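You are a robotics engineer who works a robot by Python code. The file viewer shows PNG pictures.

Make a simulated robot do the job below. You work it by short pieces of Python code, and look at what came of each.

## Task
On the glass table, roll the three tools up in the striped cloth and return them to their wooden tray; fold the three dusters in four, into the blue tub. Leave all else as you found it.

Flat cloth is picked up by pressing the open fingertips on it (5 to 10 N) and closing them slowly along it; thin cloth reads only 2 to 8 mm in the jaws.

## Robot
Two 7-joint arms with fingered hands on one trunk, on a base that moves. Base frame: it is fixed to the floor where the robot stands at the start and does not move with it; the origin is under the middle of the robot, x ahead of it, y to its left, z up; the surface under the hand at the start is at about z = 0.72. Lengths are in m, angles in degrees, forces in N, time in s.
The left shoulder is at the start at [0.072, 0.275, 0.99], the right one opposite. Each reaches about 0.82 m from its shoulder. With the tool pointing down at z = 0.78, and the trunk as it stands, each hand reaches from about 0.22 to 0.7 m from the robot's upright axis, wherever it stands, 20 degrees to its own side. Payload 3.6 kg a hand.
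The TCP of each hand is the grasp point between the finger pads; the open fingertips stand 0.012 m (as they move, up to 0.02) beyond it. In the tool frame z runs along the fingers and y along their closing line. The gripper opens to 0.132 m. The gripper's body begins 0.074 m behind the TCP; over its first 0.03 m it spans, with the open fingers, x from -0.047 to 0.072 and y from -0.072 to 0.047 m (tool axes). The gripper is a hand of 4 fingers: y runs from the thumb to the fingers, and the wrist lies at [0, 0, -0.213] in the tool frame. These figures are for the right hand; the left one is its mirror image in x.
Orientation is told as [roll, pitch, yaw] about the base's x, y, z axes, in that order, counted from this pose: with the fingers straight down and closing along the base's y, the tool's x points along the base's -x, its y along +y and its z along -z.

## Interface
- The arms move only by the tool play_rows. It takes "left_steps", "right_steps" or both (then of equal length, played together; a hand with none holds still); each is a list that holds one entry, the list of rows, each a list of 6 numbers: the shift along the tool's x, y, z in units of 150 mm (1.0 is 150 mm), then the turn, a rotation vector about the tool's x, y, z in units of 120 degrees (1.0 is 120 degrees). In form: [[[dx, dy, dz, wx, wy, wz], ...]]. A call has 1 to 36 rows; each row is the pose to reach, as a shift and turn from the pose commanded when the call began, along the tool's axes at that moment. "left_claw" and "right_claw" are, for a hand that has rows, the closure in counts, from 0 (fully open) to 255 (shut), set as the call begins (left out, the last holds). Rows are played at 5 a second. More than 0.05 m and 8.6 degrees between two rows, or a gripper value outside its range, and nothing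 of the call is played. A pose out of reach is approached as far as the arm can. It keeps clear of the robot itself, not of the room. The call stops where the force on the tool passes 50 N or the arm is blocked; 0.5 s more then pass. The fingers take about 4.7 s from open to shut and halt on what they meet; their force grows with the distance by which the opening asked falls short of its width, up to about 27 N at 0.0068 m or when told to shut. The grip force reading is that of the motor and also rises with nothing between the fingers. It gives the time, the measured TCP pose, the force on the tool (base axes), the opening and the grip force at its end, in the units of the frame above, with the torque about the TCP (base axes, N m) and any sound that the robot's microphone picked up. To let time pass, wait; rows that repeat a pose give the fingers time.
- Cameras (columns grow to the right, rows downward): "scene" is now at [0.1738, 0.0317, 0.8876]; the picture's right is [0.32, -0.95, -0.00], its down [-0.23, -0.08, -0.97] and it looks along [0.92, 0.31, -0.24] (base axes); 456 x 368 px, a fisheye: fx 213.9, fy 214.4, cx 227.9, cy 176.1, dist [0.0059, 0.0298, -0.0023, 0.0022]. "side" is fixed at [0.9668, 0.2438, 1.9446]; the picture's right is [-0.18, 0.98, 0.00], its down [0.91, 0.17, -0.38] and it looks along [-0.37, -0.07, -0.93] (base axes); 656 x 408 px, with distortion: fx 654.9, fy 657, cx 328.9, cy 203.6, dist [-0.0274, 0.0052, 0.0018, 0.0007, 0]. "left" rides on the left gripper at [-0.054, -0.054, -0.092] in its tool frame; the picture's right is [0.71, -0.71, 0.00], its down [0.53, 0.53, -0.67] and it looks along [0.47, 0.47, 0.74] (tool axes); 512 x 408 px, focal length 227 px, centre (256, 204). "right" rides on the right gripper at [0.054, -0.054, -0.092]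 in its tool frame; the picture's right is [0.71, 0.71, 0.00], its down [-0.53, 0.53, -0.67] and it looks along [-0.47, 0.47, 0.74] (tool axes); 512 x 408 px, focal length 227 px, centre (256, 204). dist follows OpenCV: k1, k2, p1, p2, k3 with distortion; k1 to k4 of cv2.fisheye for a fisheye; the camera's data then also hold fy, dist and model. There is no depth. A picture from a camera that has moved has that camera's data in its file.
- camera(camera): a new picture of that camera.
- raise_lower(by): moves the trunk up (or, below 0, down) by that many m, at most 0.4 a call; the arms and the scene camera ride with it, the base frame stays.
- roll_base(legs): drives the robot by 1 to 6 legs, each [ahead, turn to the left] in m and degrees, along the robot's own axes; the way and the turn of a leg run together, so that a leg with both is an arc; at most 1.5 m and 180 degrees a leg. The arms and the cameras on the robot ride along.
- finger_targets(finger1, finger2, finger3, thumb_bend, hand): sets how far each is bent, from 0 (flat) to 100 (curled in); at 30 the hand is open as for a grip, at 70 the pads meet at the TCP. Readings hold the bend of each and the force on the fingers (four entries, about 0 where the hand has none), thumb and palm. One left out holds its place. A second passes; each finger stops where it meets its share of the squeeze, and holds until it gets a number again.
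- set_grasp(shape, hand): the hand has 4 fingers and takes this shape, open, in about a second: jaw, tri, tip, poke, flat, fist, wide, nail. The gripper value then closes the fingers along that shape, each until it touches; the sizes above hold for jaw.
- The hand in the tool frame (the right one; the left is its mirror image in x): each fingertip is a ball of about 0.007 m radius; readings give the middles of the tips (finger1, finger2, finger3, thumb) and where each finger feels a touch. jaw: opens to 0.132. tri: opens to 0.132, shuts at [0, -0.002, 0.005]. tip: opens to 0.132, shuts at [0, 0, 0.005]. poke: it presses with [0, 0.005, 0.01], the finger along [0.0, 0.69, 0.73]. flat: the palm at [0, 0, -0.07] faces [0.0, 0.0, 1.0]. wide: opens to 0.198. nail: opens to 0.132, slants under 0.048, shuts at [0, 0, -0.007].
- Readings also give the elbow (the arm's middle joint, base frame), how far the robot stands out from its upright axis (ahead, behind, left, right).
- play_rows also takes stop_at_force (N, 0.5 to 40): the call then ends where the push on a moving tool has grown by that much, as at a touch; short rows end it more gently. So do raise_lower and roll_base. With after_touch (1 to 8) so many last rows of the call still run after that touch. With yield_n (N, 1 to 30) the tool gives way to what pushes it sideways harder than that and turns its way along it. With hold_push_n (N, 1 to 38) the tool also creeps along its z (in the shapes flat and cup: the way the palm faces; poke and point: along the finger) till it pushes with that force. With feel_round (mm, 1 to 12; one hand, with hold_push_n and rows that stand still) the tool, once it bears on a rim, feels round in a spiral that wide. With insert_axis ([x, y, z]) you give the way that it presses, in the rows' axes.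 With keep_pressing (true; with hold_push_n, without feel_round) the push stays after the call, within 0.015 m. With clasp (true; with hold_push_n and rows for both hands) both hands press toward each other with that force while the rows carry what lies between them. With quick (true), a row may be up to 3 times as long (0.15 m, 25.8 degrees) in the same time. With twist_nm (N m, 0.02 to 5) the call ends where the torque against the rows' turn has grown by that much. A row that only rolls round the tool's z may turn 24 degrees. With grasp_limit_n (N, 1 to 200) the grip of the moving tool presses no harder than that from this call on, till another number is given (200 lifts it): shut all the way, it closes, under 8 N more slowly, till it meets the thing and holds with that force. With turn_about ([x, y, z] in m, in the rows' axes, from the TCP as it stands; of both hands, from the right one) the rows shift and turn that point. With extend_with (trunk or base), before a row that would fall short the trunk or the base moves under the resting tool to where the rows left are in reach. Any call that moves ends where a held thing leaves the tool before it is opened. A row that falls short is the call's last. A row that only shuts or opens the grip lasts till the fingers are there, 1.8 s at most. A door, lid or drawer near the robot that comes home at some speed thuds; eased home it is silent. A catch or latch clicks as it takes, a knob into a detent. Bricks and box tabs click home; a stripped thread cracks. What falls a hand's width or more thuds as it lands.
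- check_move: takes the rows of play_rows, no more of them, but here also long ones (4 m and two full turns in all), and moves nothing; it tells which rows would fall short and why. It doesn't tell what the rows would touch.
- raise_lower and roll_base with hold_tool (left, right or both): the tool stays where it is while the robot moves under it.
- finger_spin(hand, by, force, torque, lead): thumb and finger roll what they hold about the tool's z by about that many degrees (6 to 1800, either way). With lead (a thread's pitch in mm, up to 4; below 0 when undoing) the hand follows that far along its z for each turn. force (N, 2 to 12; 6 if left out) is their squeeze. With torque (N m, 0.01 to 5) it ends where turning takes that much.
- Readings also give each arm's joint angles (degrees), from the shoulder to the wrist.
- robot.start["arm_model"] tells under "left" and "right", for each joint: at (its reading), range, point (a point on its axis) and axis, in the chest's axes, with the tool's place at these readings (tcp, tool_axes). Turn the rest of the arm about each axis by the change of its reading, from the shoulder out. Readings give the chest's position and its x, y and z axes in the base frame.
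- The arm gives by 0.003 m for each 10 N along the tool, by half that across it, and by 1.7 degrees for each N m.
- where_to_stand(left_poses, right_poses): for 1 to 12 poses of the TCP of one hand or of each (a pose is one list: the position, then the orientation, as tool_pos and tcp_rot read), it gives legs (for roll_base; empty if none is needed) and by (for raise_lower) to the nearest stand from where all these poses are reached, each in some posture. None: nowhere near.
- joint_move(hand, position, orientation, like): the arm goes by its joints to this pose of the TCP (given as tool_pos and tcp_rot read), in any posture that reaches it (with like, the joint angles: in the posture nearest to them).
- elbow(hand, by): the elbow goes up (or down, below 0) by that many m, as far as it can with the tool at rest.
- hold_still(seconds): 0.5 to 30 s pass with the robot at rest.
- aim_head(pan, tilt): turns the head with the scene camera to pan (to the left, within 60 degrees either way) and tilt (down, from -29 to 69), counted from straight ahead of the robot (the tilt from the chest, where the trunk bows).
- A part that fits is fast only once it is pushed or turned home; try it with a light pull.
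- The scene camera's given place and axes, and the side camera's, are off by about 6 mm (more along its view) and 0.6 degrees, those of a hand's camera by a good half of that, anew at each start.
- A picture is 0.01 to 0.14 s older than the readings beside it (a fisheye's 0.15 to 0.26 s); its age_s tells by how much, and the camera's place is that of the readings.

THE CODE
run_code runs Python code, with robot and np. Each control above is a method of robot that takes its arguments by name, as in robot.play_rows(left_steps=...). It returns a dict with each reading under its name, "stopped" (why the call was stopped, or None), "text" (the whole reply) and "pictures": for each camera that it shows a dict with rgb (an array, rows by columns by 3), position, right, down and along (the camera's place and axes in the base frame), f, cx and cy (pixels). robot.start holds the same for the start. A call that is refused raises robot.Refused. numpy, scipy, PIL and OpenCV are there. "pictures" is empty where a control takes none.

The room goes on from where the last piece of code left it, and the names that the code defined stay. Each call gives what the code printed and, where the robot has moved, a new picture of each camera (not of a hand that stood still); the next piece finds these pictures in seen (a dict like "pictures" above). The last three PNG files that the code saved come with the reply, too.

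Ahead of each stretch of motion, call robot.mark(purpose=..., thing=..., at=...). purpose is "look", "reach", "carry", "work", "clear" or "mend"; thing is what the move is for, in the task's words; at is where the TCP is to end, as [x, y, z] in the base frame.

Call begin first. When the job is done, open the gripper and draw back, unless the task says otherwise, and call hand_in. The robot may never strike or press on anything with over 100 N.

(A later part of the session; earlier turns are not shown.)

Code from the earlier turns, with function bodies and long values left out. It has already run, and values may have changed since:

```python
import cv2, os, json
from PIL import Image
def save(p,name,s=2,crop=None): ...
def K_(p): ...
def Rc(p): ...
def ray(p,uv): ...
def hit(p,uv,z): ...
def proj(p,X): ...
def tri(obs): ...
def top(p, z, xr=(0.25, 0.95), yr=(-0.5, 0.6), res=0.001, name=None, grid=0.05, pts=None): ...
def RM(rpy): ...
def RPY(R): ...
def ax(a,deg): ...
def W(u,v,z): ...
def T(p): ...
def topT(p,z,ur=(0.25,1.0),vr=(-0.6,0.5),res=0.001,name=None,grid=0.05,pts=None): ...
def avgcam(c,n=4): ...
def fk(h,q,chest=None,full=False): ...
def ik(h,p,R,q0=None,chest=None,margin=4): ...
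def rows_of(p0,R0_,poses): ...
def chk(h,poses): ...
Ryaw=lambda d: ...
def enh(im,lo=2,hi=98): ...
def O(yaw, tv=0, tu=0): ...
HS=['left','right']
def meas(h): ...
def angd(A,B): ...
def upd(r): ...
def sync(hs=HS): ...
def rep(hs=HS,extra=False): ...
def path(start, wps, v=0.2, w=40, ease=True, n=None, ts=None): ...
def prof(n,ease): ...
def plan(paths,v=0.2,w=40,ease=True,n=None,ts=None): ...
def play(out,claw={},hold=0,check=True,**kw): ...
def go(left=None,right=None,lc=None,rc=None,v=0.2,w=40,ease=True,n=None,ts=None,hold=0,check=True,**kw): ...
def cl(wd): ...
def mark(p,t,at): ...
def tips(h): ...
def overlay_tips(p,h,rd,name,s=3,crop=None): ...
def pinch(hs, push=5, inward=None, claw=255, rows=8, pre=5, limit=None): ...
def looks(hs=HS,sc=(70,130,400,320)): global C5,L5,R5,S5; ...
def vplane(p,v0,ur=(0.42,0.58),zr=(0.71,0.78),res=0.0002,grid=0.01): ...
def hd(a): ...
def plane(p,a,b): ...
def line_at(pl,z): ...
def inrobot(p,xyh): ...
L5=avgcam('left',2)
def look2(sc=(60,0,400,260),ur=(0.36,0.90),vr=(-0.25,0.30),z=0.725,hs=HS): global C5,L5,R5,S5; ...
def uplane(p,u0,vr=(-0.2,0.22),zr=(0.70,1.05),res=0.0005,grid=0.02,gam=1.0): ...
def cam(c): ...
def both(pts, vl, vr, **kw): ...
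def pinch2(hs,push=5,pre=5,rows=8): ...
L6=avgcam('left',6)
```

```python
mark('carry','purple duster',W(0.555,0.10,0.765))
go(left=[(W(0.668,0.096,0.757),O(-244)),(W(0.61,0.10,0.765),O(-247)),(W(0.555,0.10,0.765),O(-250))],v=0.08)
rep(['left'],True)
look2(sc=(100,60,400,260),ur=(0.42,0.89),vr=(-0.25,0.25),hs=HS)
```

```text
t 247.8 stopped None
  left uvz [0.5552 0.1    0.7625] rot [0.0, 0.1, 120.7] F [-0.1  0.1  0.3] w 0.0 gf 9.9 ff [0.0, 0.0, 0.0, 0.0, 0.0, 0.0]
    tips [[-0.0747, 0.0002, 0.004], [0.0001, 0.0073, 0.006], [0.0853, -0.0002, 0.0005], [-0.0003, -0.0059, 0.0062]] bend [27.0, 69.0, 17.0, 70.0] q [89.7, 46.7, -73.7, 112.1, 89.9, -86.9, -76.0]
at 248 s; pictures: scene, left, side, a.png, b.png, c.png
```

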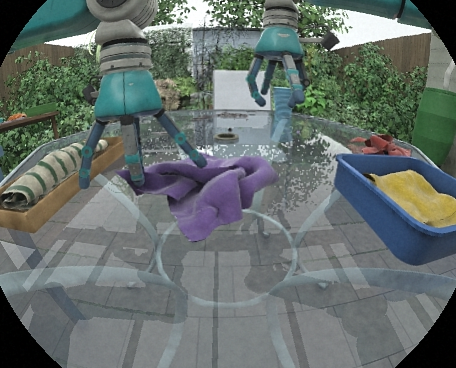

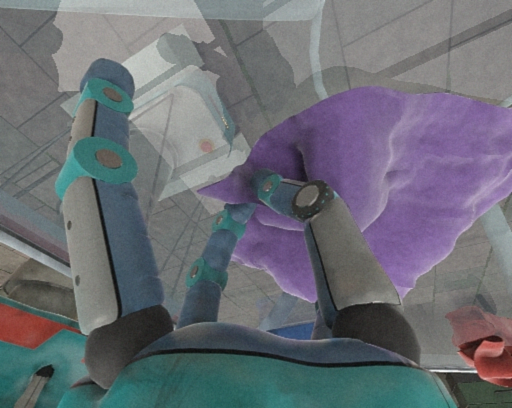

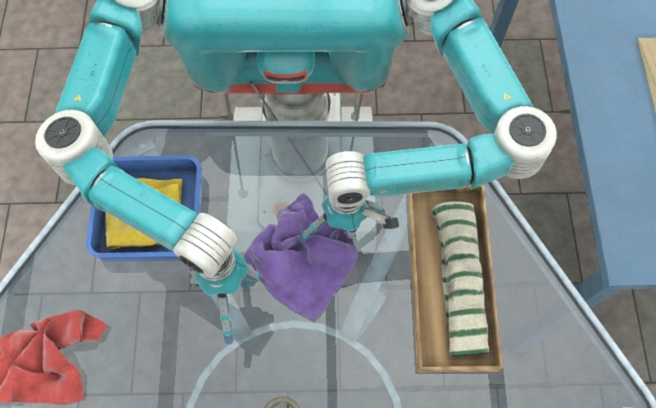

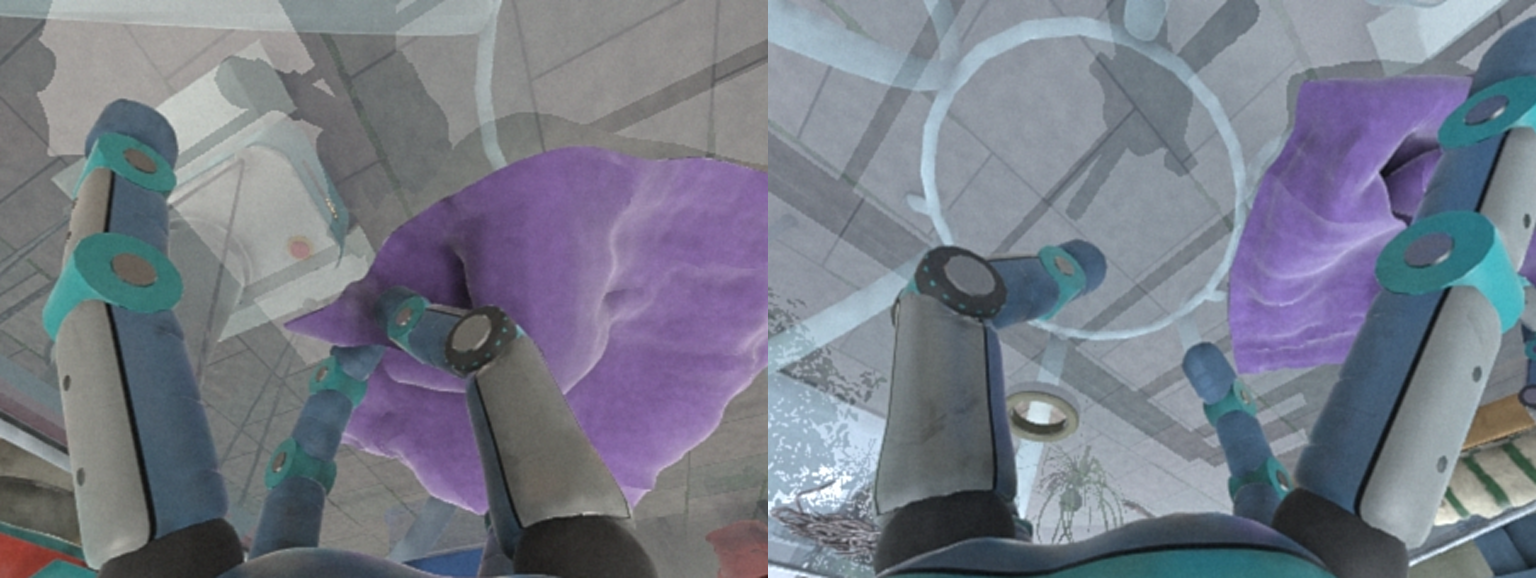

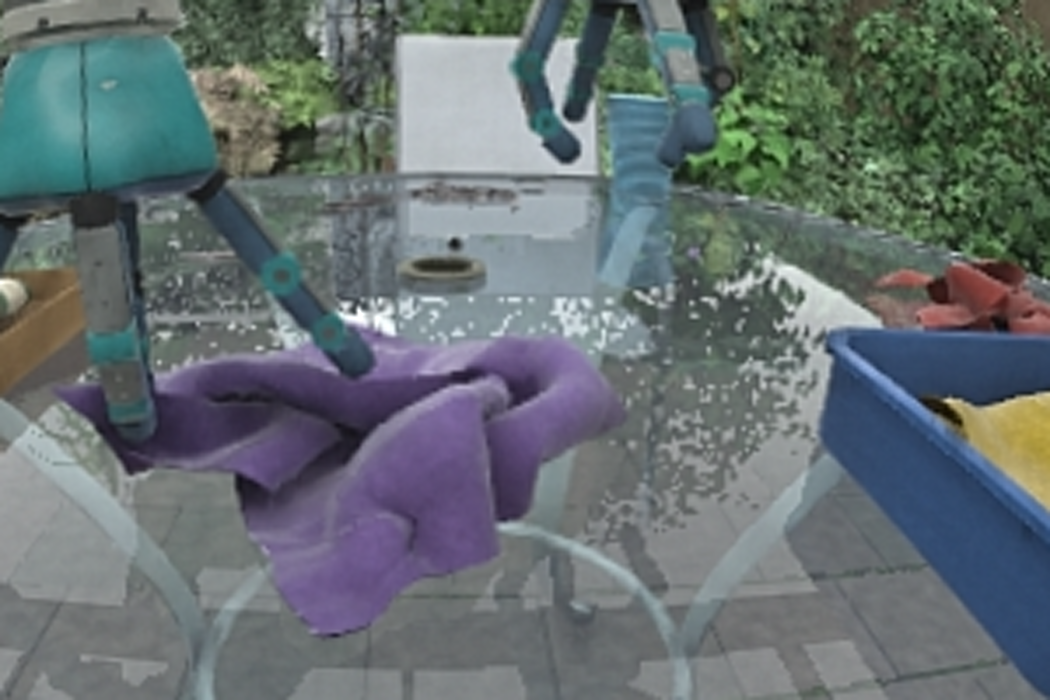

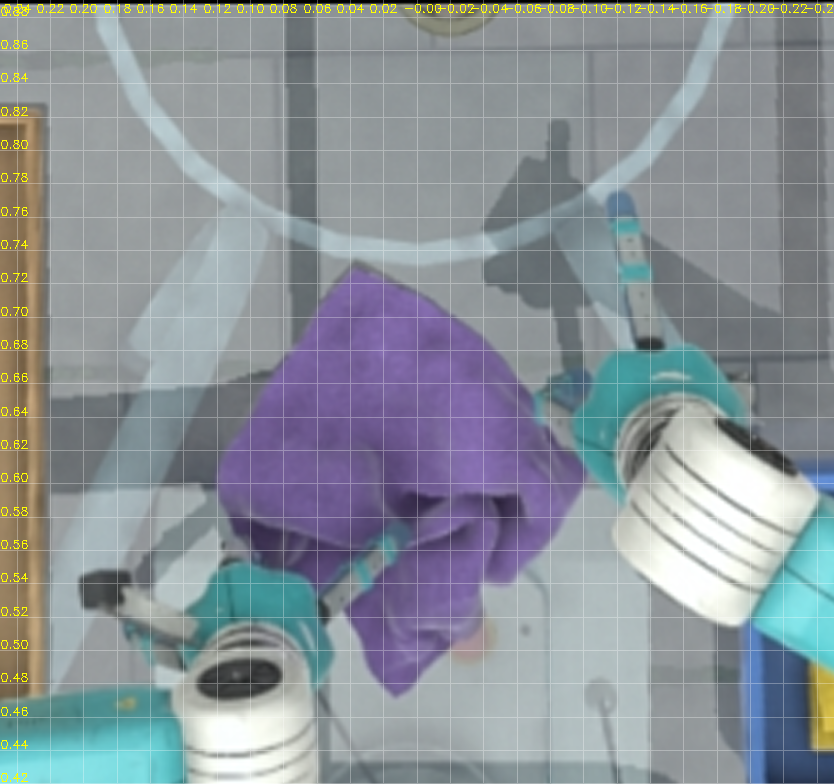

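```python
mark('reach','purple duster',W(0.691,0.026,0.737))
go(left=[(W(0.555,0.112,0.778),O(-275))],right=[(W(0.692,-0.03,0.825),O(10)),(W(0.690,0.030,0.785),O(12))],rc=cl(0.040),v=0.12,w=25)
rep(HS); print(tips('right'),tips('left'))
R6=avgcam('right',6); save(R6,'a.png',2.4)
topT(R6,0.721,ur=(0.56,0.80),vr=(-0.10,0.16),res=0.0004,name='b.png',grid=0.02)
```

```text
t 249.8 stopped None
  left uvz [0.5552 0.1119 0.7761] rot [0.0, 0.0, 95.8] F [0.  0.1 0.1] w 0.0 gf 9.9 ff [0.1, 0.0, 0.0, 0.0, 0.0, 0.1]
  right uvz [0.6903 0.0301 0.7831] rot [0.1, 0.2, 22.2] F [-0.  -0.2  0.5] w 0.0408 gf 0.0 ff [0.0, 0.0, 0.0, 0.1, 0.0, 0.0]
[[0.59631367 0.0110534  0.79343572]
 [0.68536279 0.0559388  0.7778442 ]
 [0.78470343 0.05010573 0.79156361]
 [0.69528436 0.00356039 0.77805466]] [[0.56101492 0.18638548 0.7721    ]
 [0.54793891 0.11239584 0.7701    ]
 [0.5485818  0.02686878 0.7756    ]
 [0.56112847 0.11173592 0.7699    ]]
at 250 s; pictures: scene, right, left, side, a.png, b.png
```

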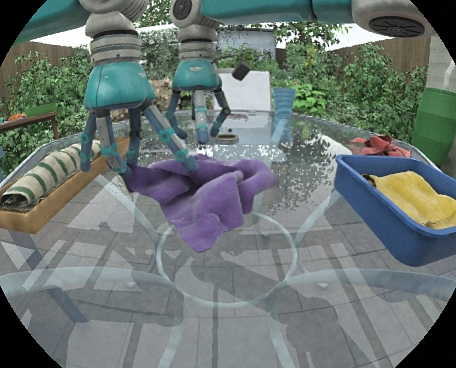

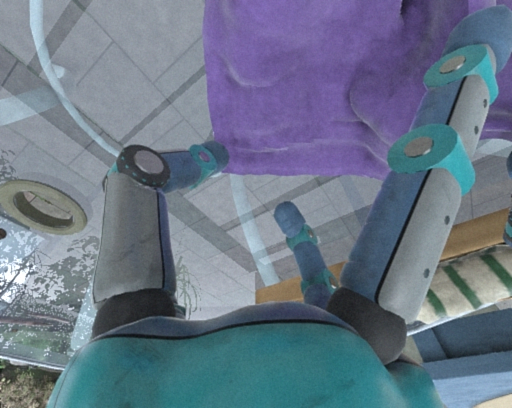

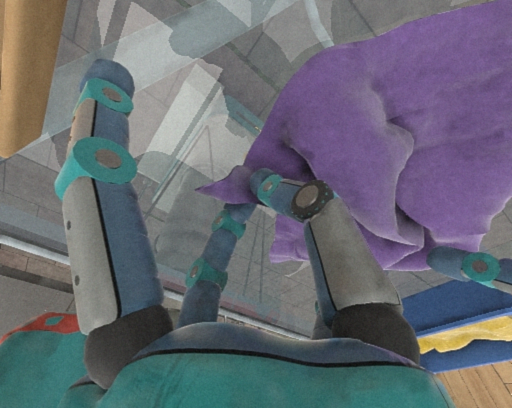

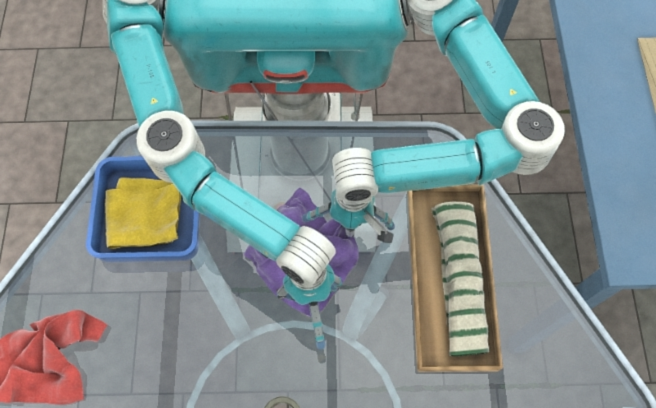

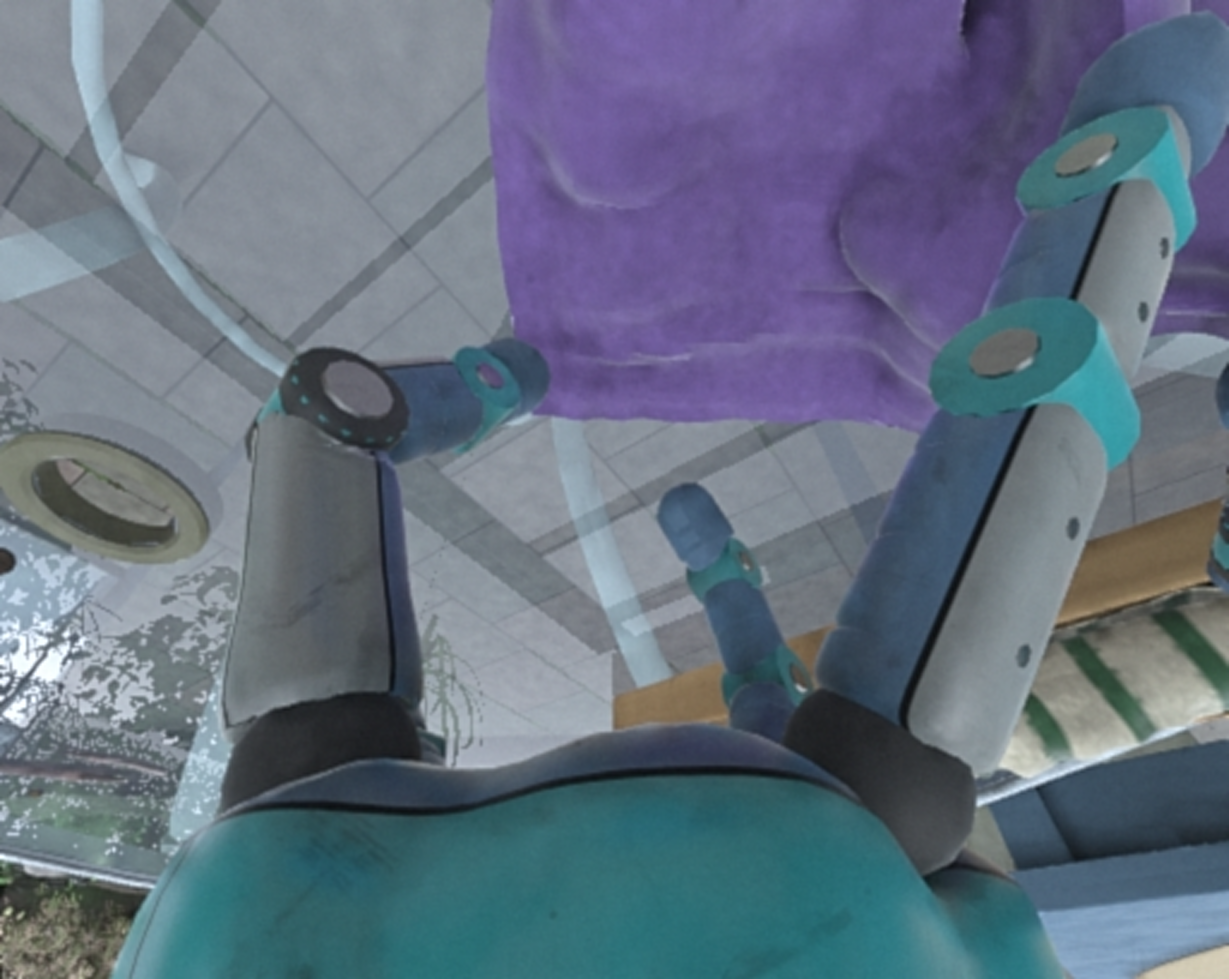

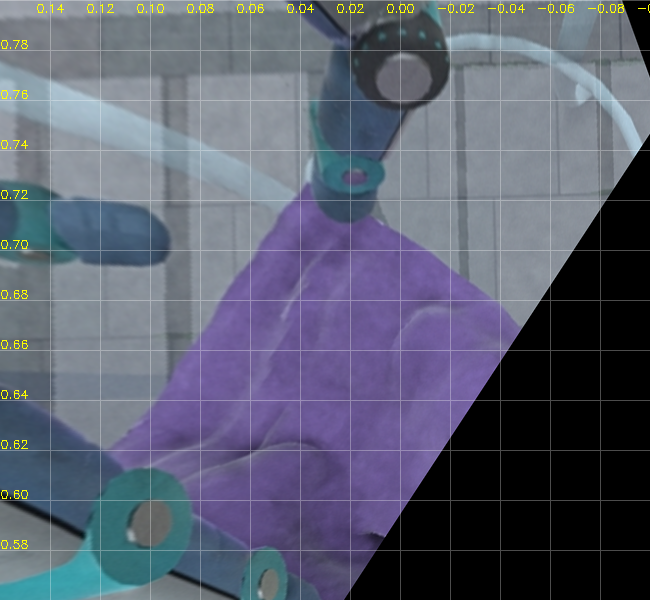

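```python
go(right=[(W(0.691,0.028,0.737),O(9))],v=0.08)
pinch2(['right'])
look2(sc=(100,60,400,260),ur=(0.42,0.89),vr=(-0.25,0.25),hs=HS)
```

```text
t 252.5 stopped None
  right uvz [0.6908 0.0275 0.7312] rot [0.0, 0.3, 19.4] F [ 0.  -1.   6.5] w 0.0392 gf 0.0 ff [0.1, 0.0, 0.1, 0.0, 0.1, 0.0]
t 256.1 stopped None
  right uvz [0.6905 0.0284 0.7321] rot [0.2, 0.3, 19.4] F [ 0.  -0.4  5.2] w 0.0 gf 9.6 ff [0.1, 0.0, 0.1, 0.0, 0.1, 0.1]
    tips [[0.0745, -0.0003, 0.0045], [-0.0004, 0.0071, 0.0062], [-0.0757, -0.0002, 0.0044], [-0.0001, -0.0051, 0.0061]] bend [28.0, 69.0, 28.0, 70.0] q [96.1, 4.9, -71.5, 40.9, 85.0, -87.4, -44.4]
at 256 s; pictures: scene, right, side, a.png, b.png, c.png
```

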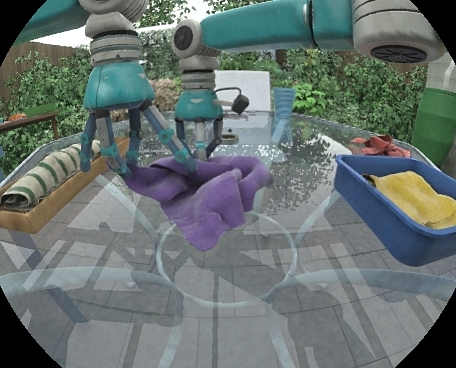

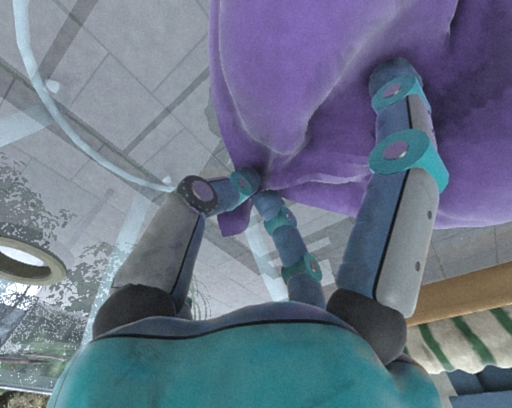

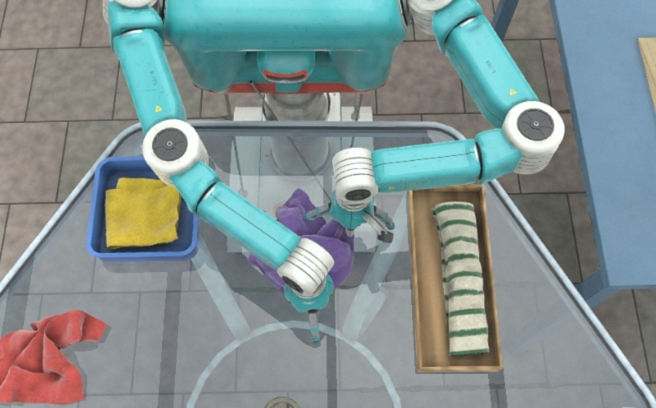

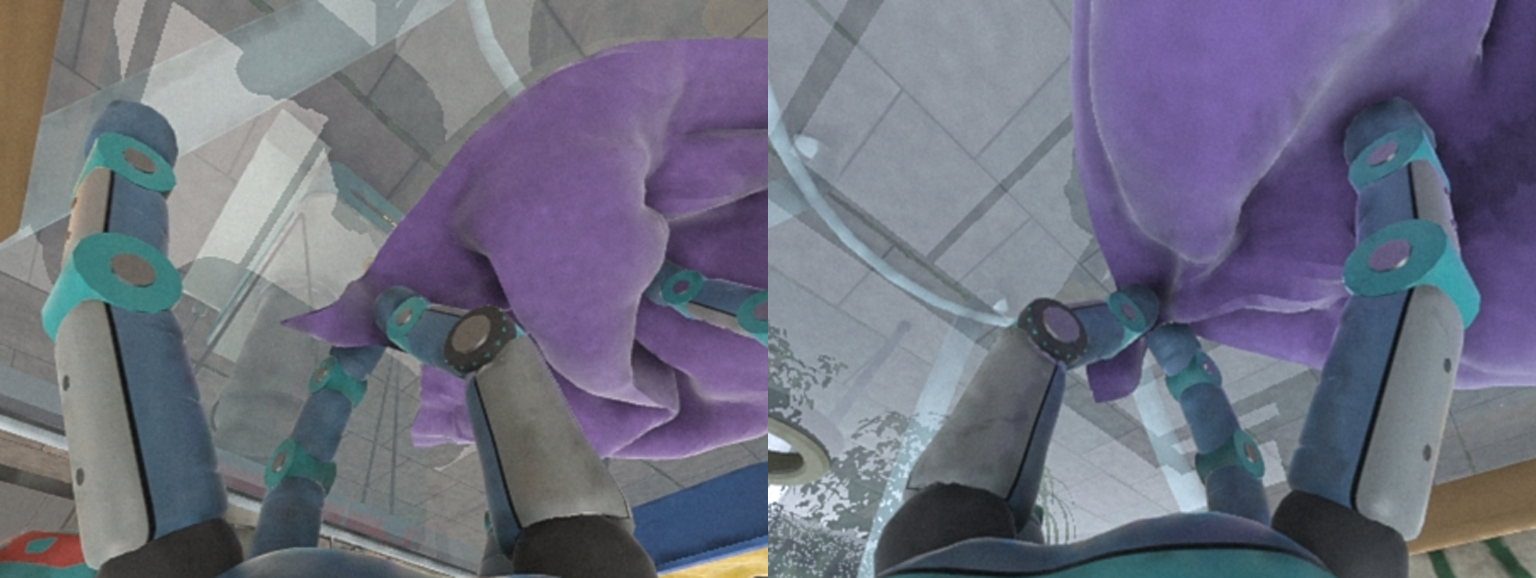

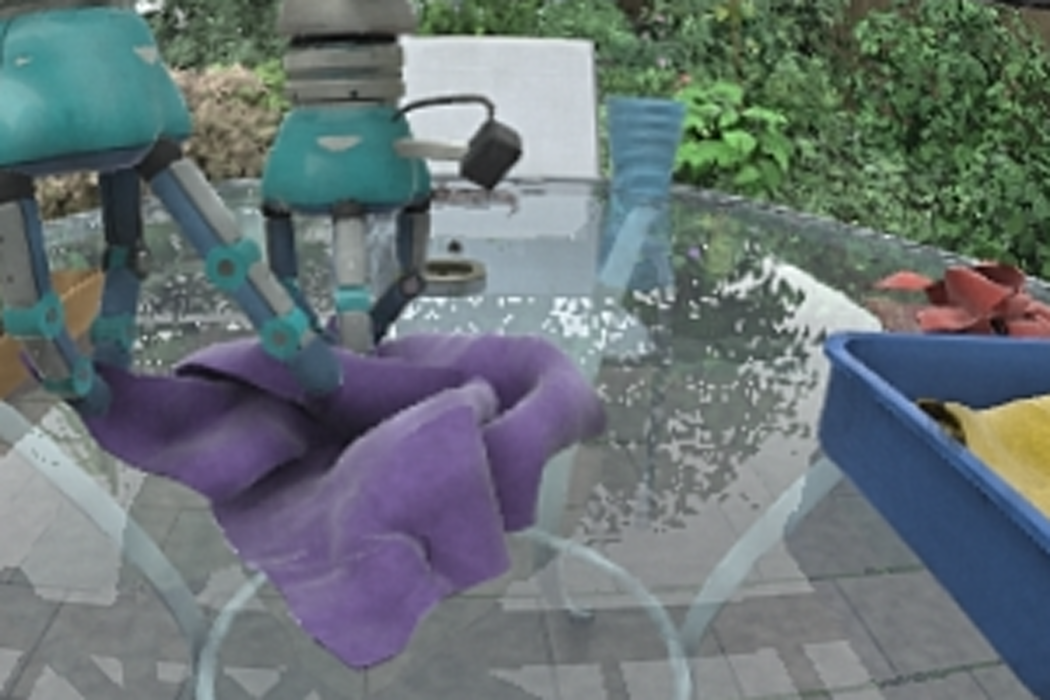

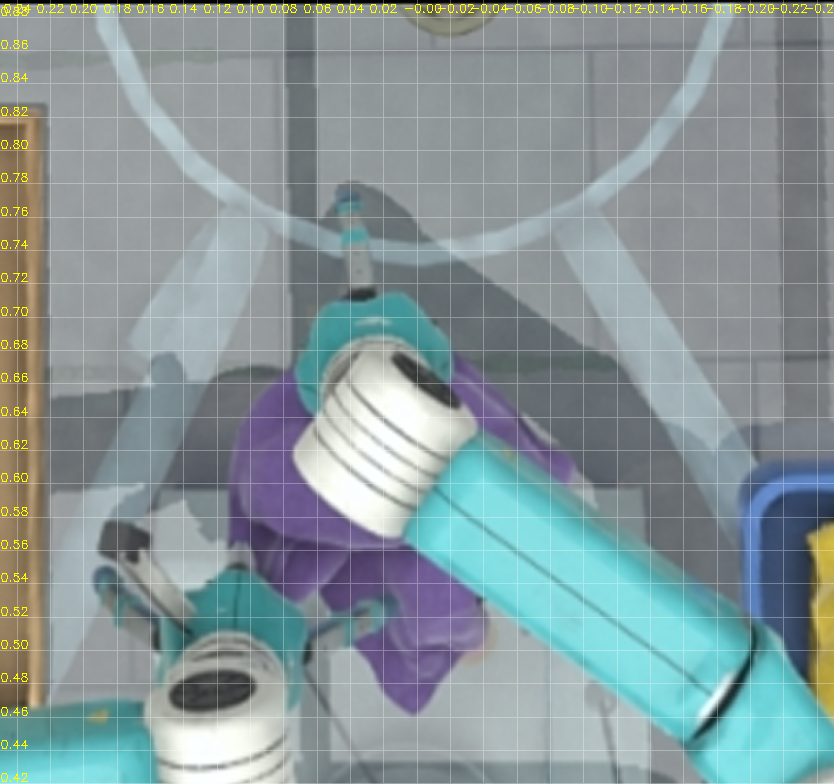

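```python
mark('work','purple duster',W(0.605,0.01,1.02))
go(left=[(W(0.563,0.115,0.80),O(-283)),(W(0.585,0.112,0.87),O(-303)),(W(0.605,0.104,0.955),O(-315,-3)),(W(0.608,0.104,1.02),O(-315,-8))],
   right=[(W(0.686,0.010,0.78),O(2)),(W(0.645,-0.052,0.865),O(-28)),(W(0.604,-0.084,0.954),O(-45,-3)),(W(0.602,-0.086,1.019),O(-45,-8))],ts=[0.8,1.0,1.0,0.8])
rep(HS,True)
look2(sc=(100,0,380,260),ur=(0.42,0.80),vr=(-0.25,0.25),hs=HS)
```

```text
t 260.3 stopped None
  left uvz [0.6082 0.1039 1.0181] rot [-5.6, -5.6, 55.9] F [-0.4 -0.1  0. ] w 0.0 gf 10.0 ff [0.1, 0.1, 0.0, 0.0, 0.1, 0.0]
    tips [[-0.0747, 0.0002, 0.004], [0.0001, 0.0073, 0.006], [0.0853, -0.0002, 0.0005], [-0.0003, -0.0059, 0.0062]] bend [27.0, 69.0, 17.0, 70.0] q [115.7, 48.6, -64.2, 89.6, 106.7, -105.5, -154.6]
  right uvz [ 0.6017 -0.0864  1.0169] rot [5.8, -5.8, -35.1] F [ 0.1 -0.2 -0.1] w 0.0 gf 9.9 ff [0.0, 0.0, 0.0, 0.0, 0.1, 0.1]
    tips [[0.0745, -0.0003, 0.0045], [-0.0004, 0.0071, 0.0062], [-0.0757, -0.0002, 0.0044], [-0.0001, -0.0051, 0.0061]] bend [28.0, 69.0, 28.0, 70.0] q [119.5, 42.3, -67.4, 86.4, 107.8, -102.9, 29.1]
at 263 s; pictures: scene, right, left, side, a.png, b.png, c.png
```

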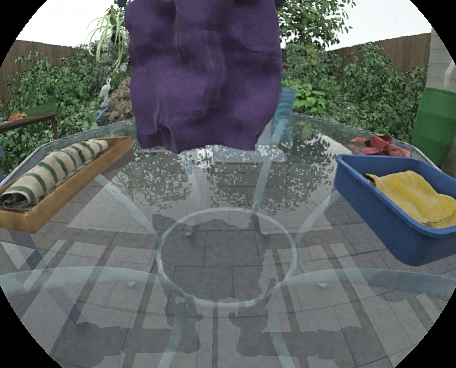

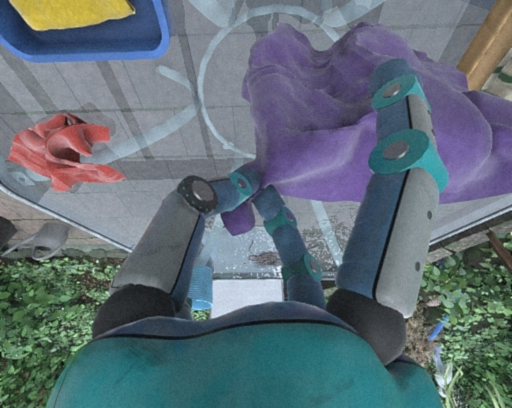

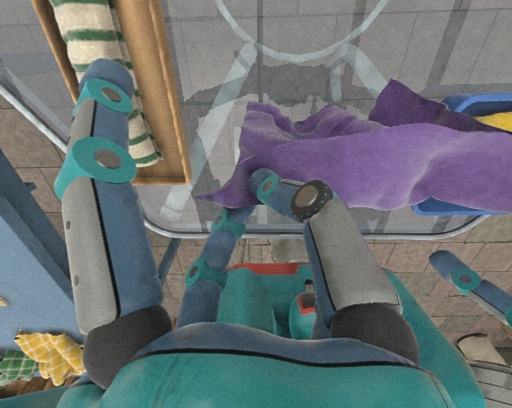

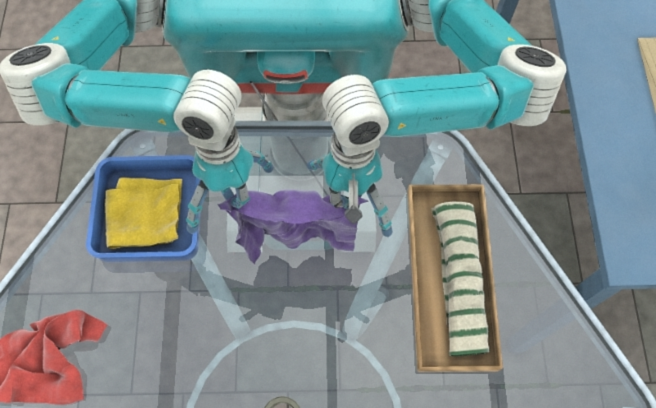

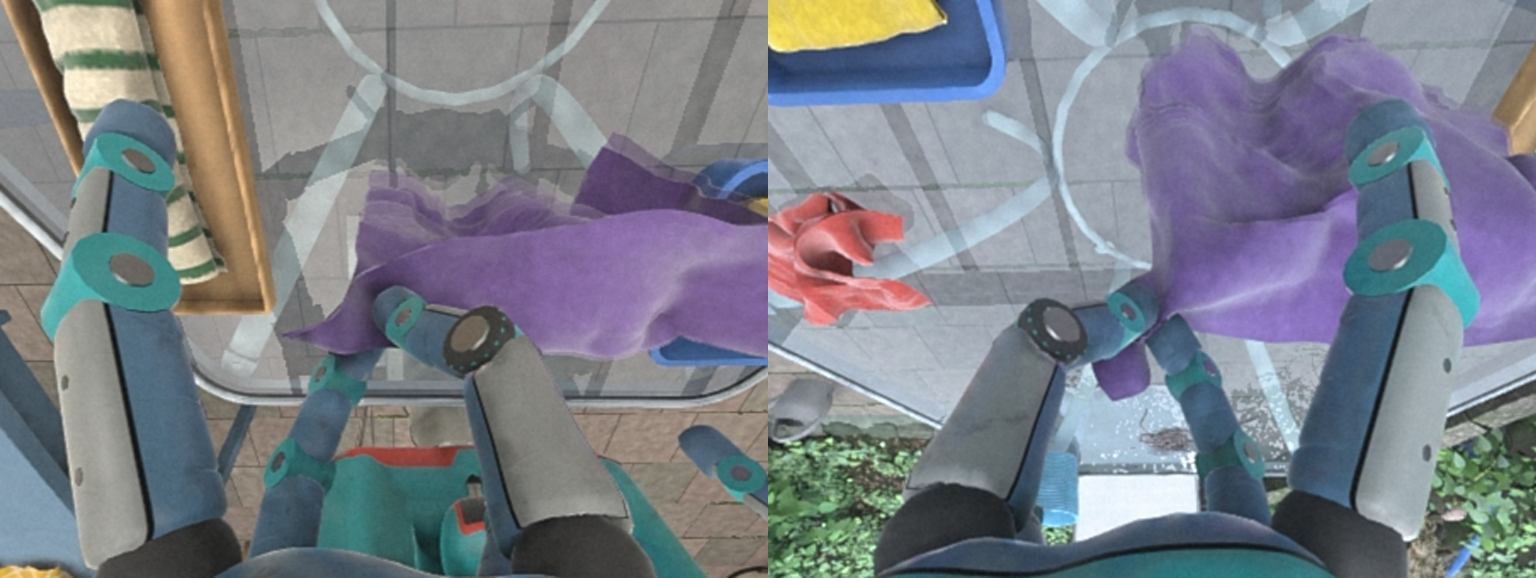

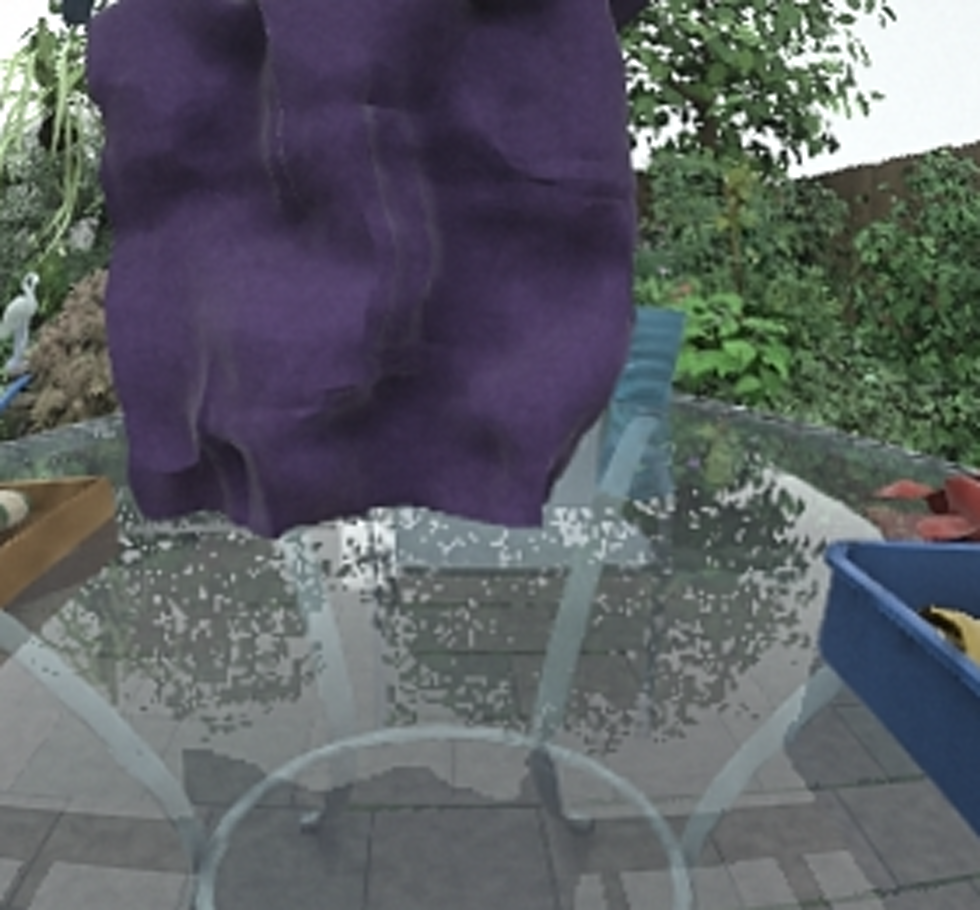

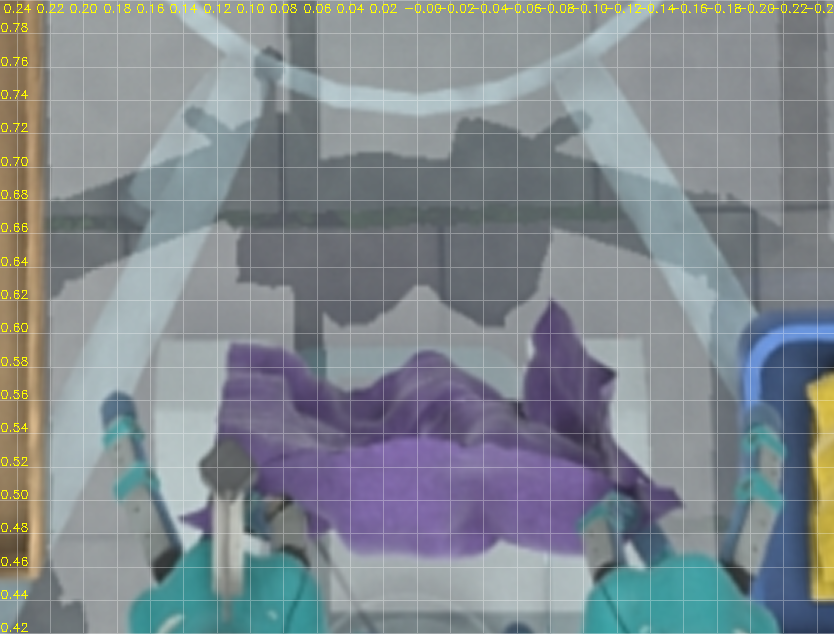

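```python
C6=cam('scene'); S6=cam('side'); L6=cam('left'); R6=cam('right')
save(C6,'a.png',4,(100,0,320,180)); save(S6,'b.png',5,(195,160,395,290))
Image.fromarray(np.hstack([cv2.resize(L6['rgb'][40:240,180:512],None,fx=2.4,fy=2.4,interpolation=cv2.INTER_CUBIC),cv2.resize(R6['rgb'][0:200,180:512],None,fx=2.4,fy=2.4,interpolation=cv2.INTER_CUBIC)])).save('c.png')
```

```text
at 263 s; pictures: a.png, b.png, c.png
```

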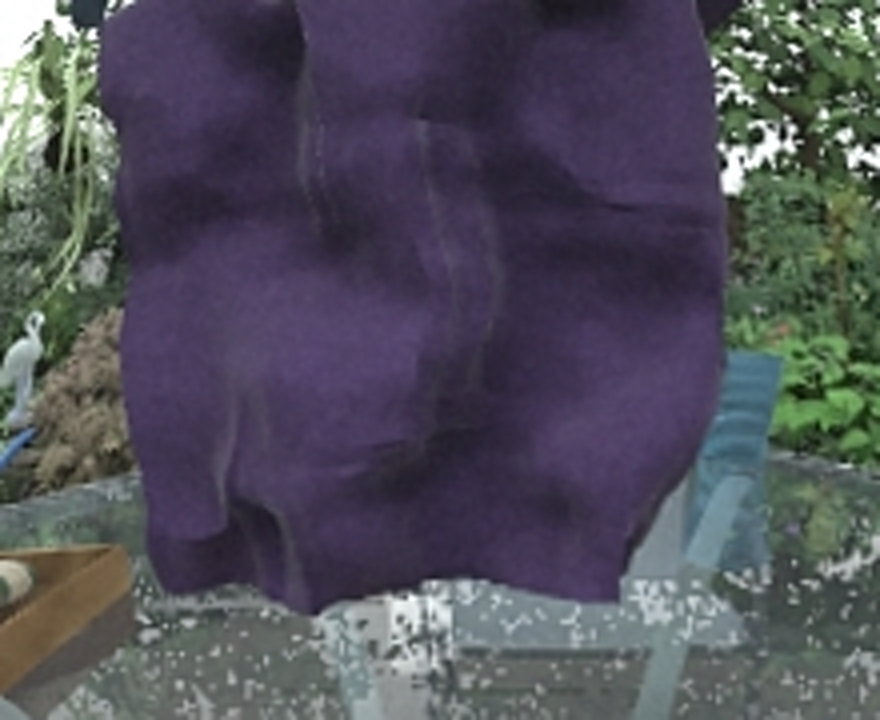

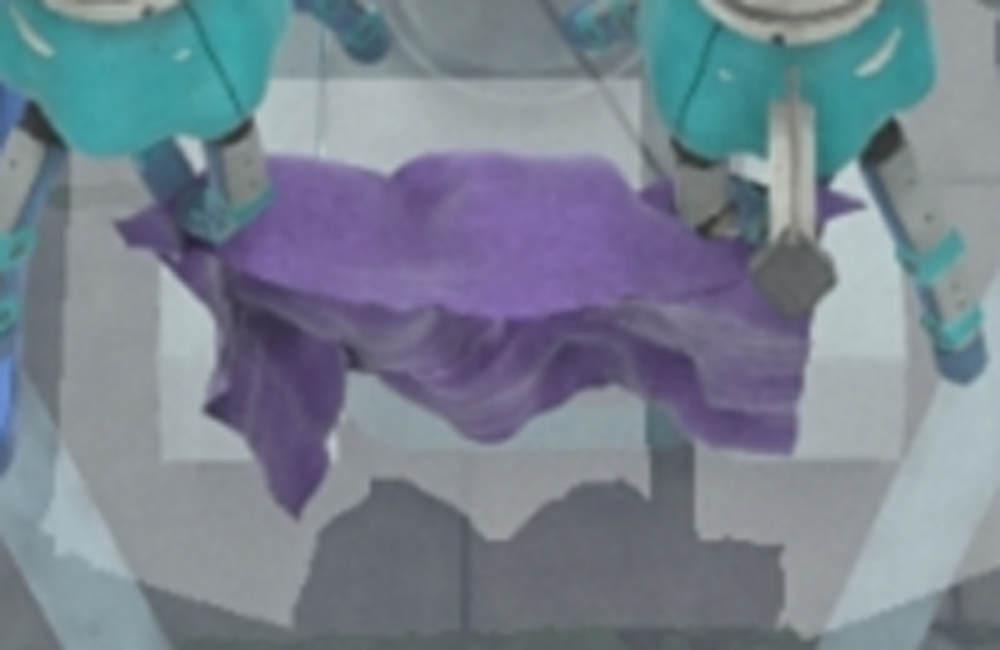

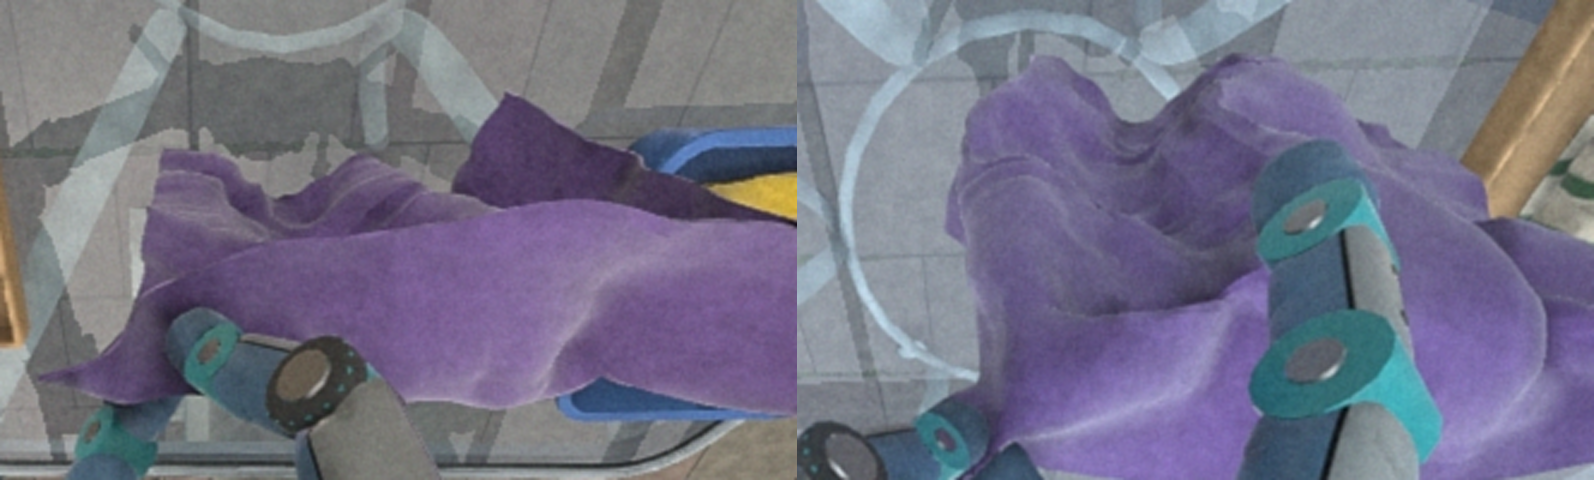

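```python
for nm,o in [('P1',[(S6,(353.6,250.4)),(L6,(247.5,102.5))]),('P1s',[(S6,(353.6,250.4)),(C6,(141,148))]),('P4',[(S6,(254.4,263.6)),(L6,(390.8,78.3))]),('midbump',[(S6,(293,248)),(L6,(331,104))]),('bl',[(S6,(317,236.5)),(C6,(178,153))]),('br',[(S6,(265,234)),(C6,(254,150))]),('sidekink',[(S6,(236,242)),(L6,(444,103))])]:
    X,e=tri(o); print(nm,np.round(T(X),3),e)
```

```text
P1 [0.612 0.113 0.78 ] [np.float64(0.0024), np.float64(0.0024)]
P1s [0.61  0.115 0.779] [np.float64(0.0038), np.float64(0.0038)]
P4 [ 0.641 -0.072  0.785] [np.float64(0.0019), np.float64(0.0019)]
midbump [ 0.609 -0.001  0.78 ] [np.float64(0.0018), np.float64(0.0018)]
bl [0.583 0.048 0.779] [np.float64(0.0052), np.float64(0.0052)]
br [ 0.582 -0.053  0.784] [np.float64(0.0027), np.float64(0.0027)]
sidekink [ 0.625 -0.097  0.859] [np.float64(0.0018), np.float64(0.0018)]
at 263 s; pictures: none, as the robot has not moved
```

```python
YL,YR=-315,-45
mark('work','purple duster',W(0.46,0.01,0.795))
both([(0.635,1.0,-8),(0.66,0.972,-6),(0.652,0.945,-4),(0.605,0.905,0),(0.53,0.85,0),(0.462,0.797,0)],0.111,-0.091,ts=[0.7,0.7,0.5,0.8,1.0,1.0])
rep(HS)
look2(sc=(60,40,400,290),ur=(0.40,0.76),vr=(-0.22,0.22),hs=HS)
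```

```text
t 268.2 stopped None
  left uvz [0.465  0.1101 0.7944] rot [0.3, -0.1, 55.7] F [-0.3 -0.5  0.3] w 0.0 gf 9.8 ff [0.1, 0.1, 0.1, 0.0, 0.1, 0.1]
  right uvz [ 0.4589 -0.0908  0.7932] rot [0.0, -0.3, -34.7] F [-0.1  0.1  0.4] w 0.0 gf 10.5 ff [0.1, 0.1, 0.0, 0.0, 0.1, 0.0]
at 268 s; pictures: scene, right, left, side, a.png, b.png, c.png
```

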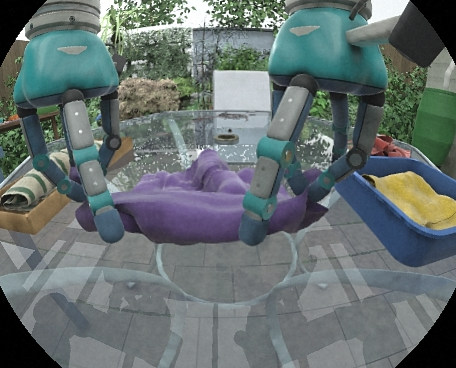

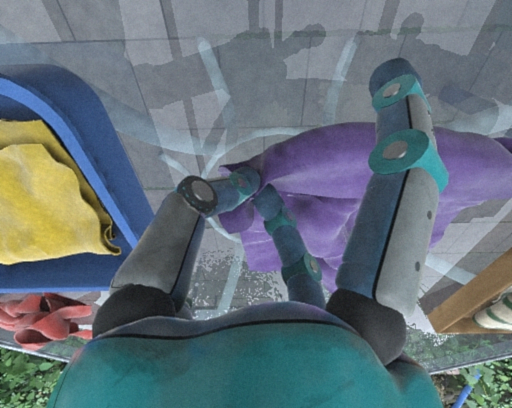

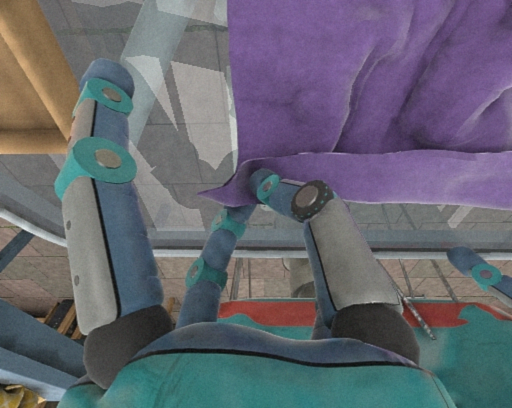

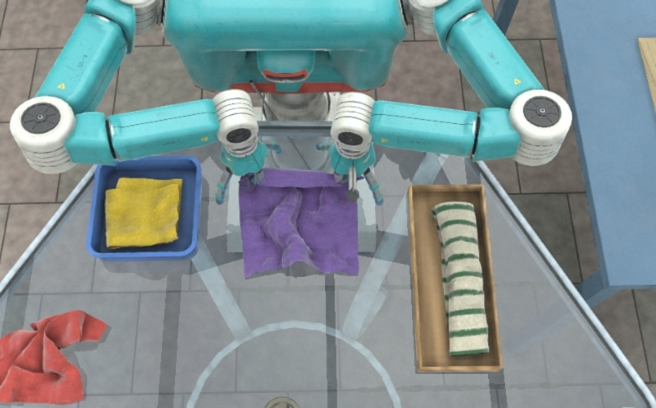

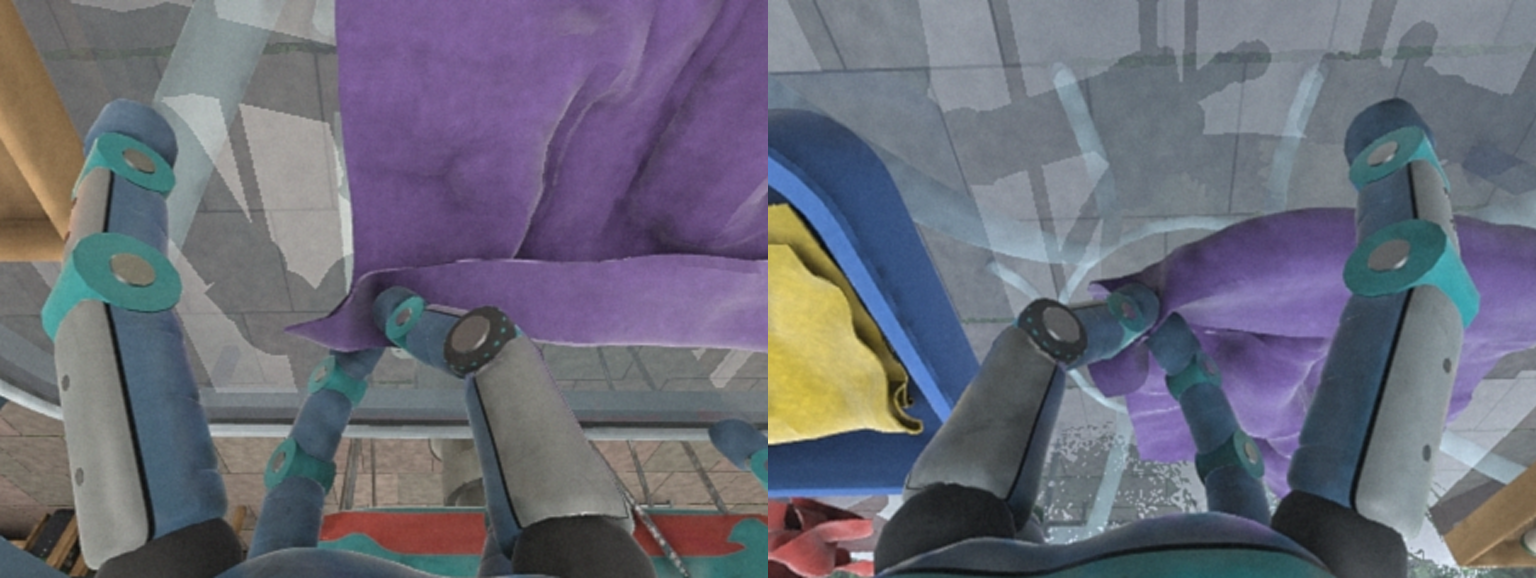

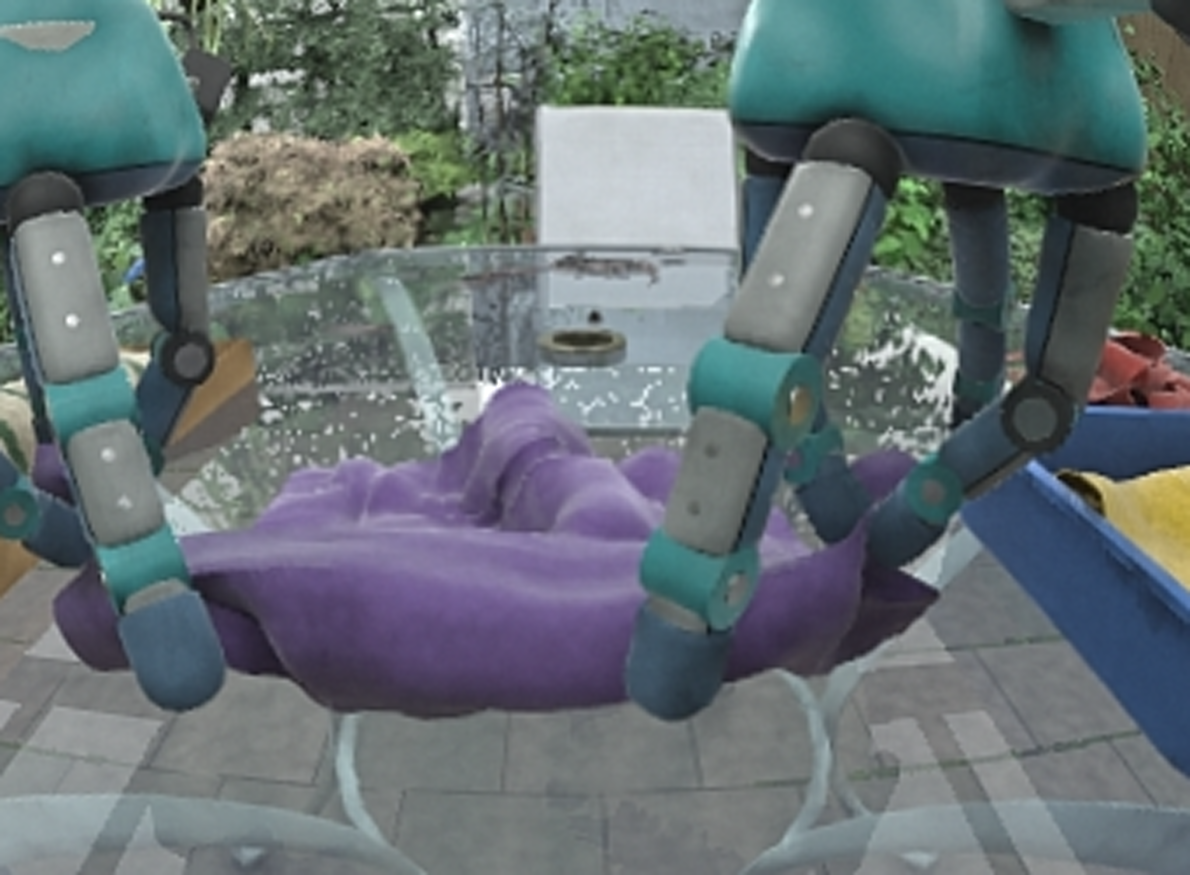

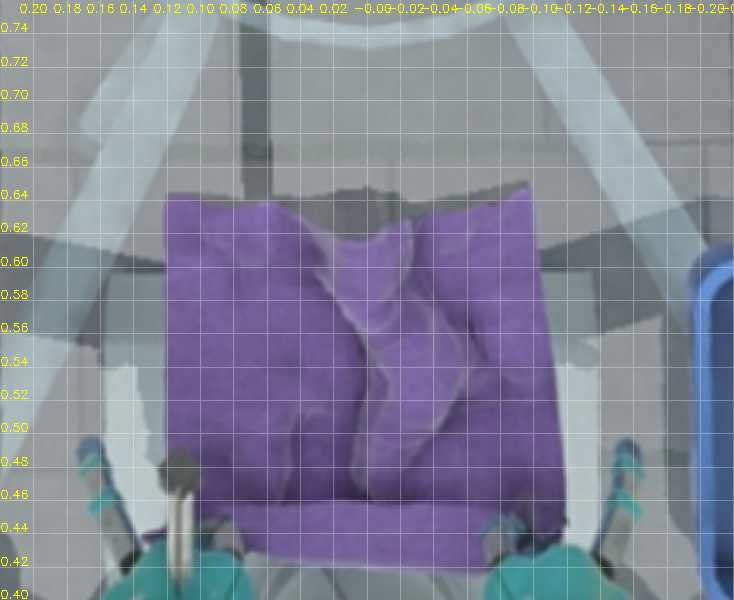

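```python
mark('work','purple duster',W(0.607,0.01,0.778))
both([(0.488,0.828,0),(0.53,0.833,-3),(0.575,0.809,-7),(0.605,0.778,-10)],0.112,-0.091,v=0.08)
rep(HS)
look2(sc=(60,40,400,290),ur=(0.40,0.76),vr=(-0.22,0.22),hs=HS)
```

```text
t 271.0 stopped None
  left uvz [0.6082 0.1123 0.7752] rot [-7.0, -7.1, 56.3] F [-0.2 -0.2  0. ] w 0.0 gf 9.9 ff [0.1, 0.1, 0.0, 0.0, 0.1, 0.0]
  right uvz [ 0.602  -0.0909  0.7744] rot [7.1, -7.3, -35.1] F [-0.  -0.6  0.1] w 0.0 gf 10.0 ff [0.0, 0.1, 0.1, 0.0, 0.0, 0.0]
at 271 s; pictures: scene, right, left, side, a.png, b.png, c.png
```

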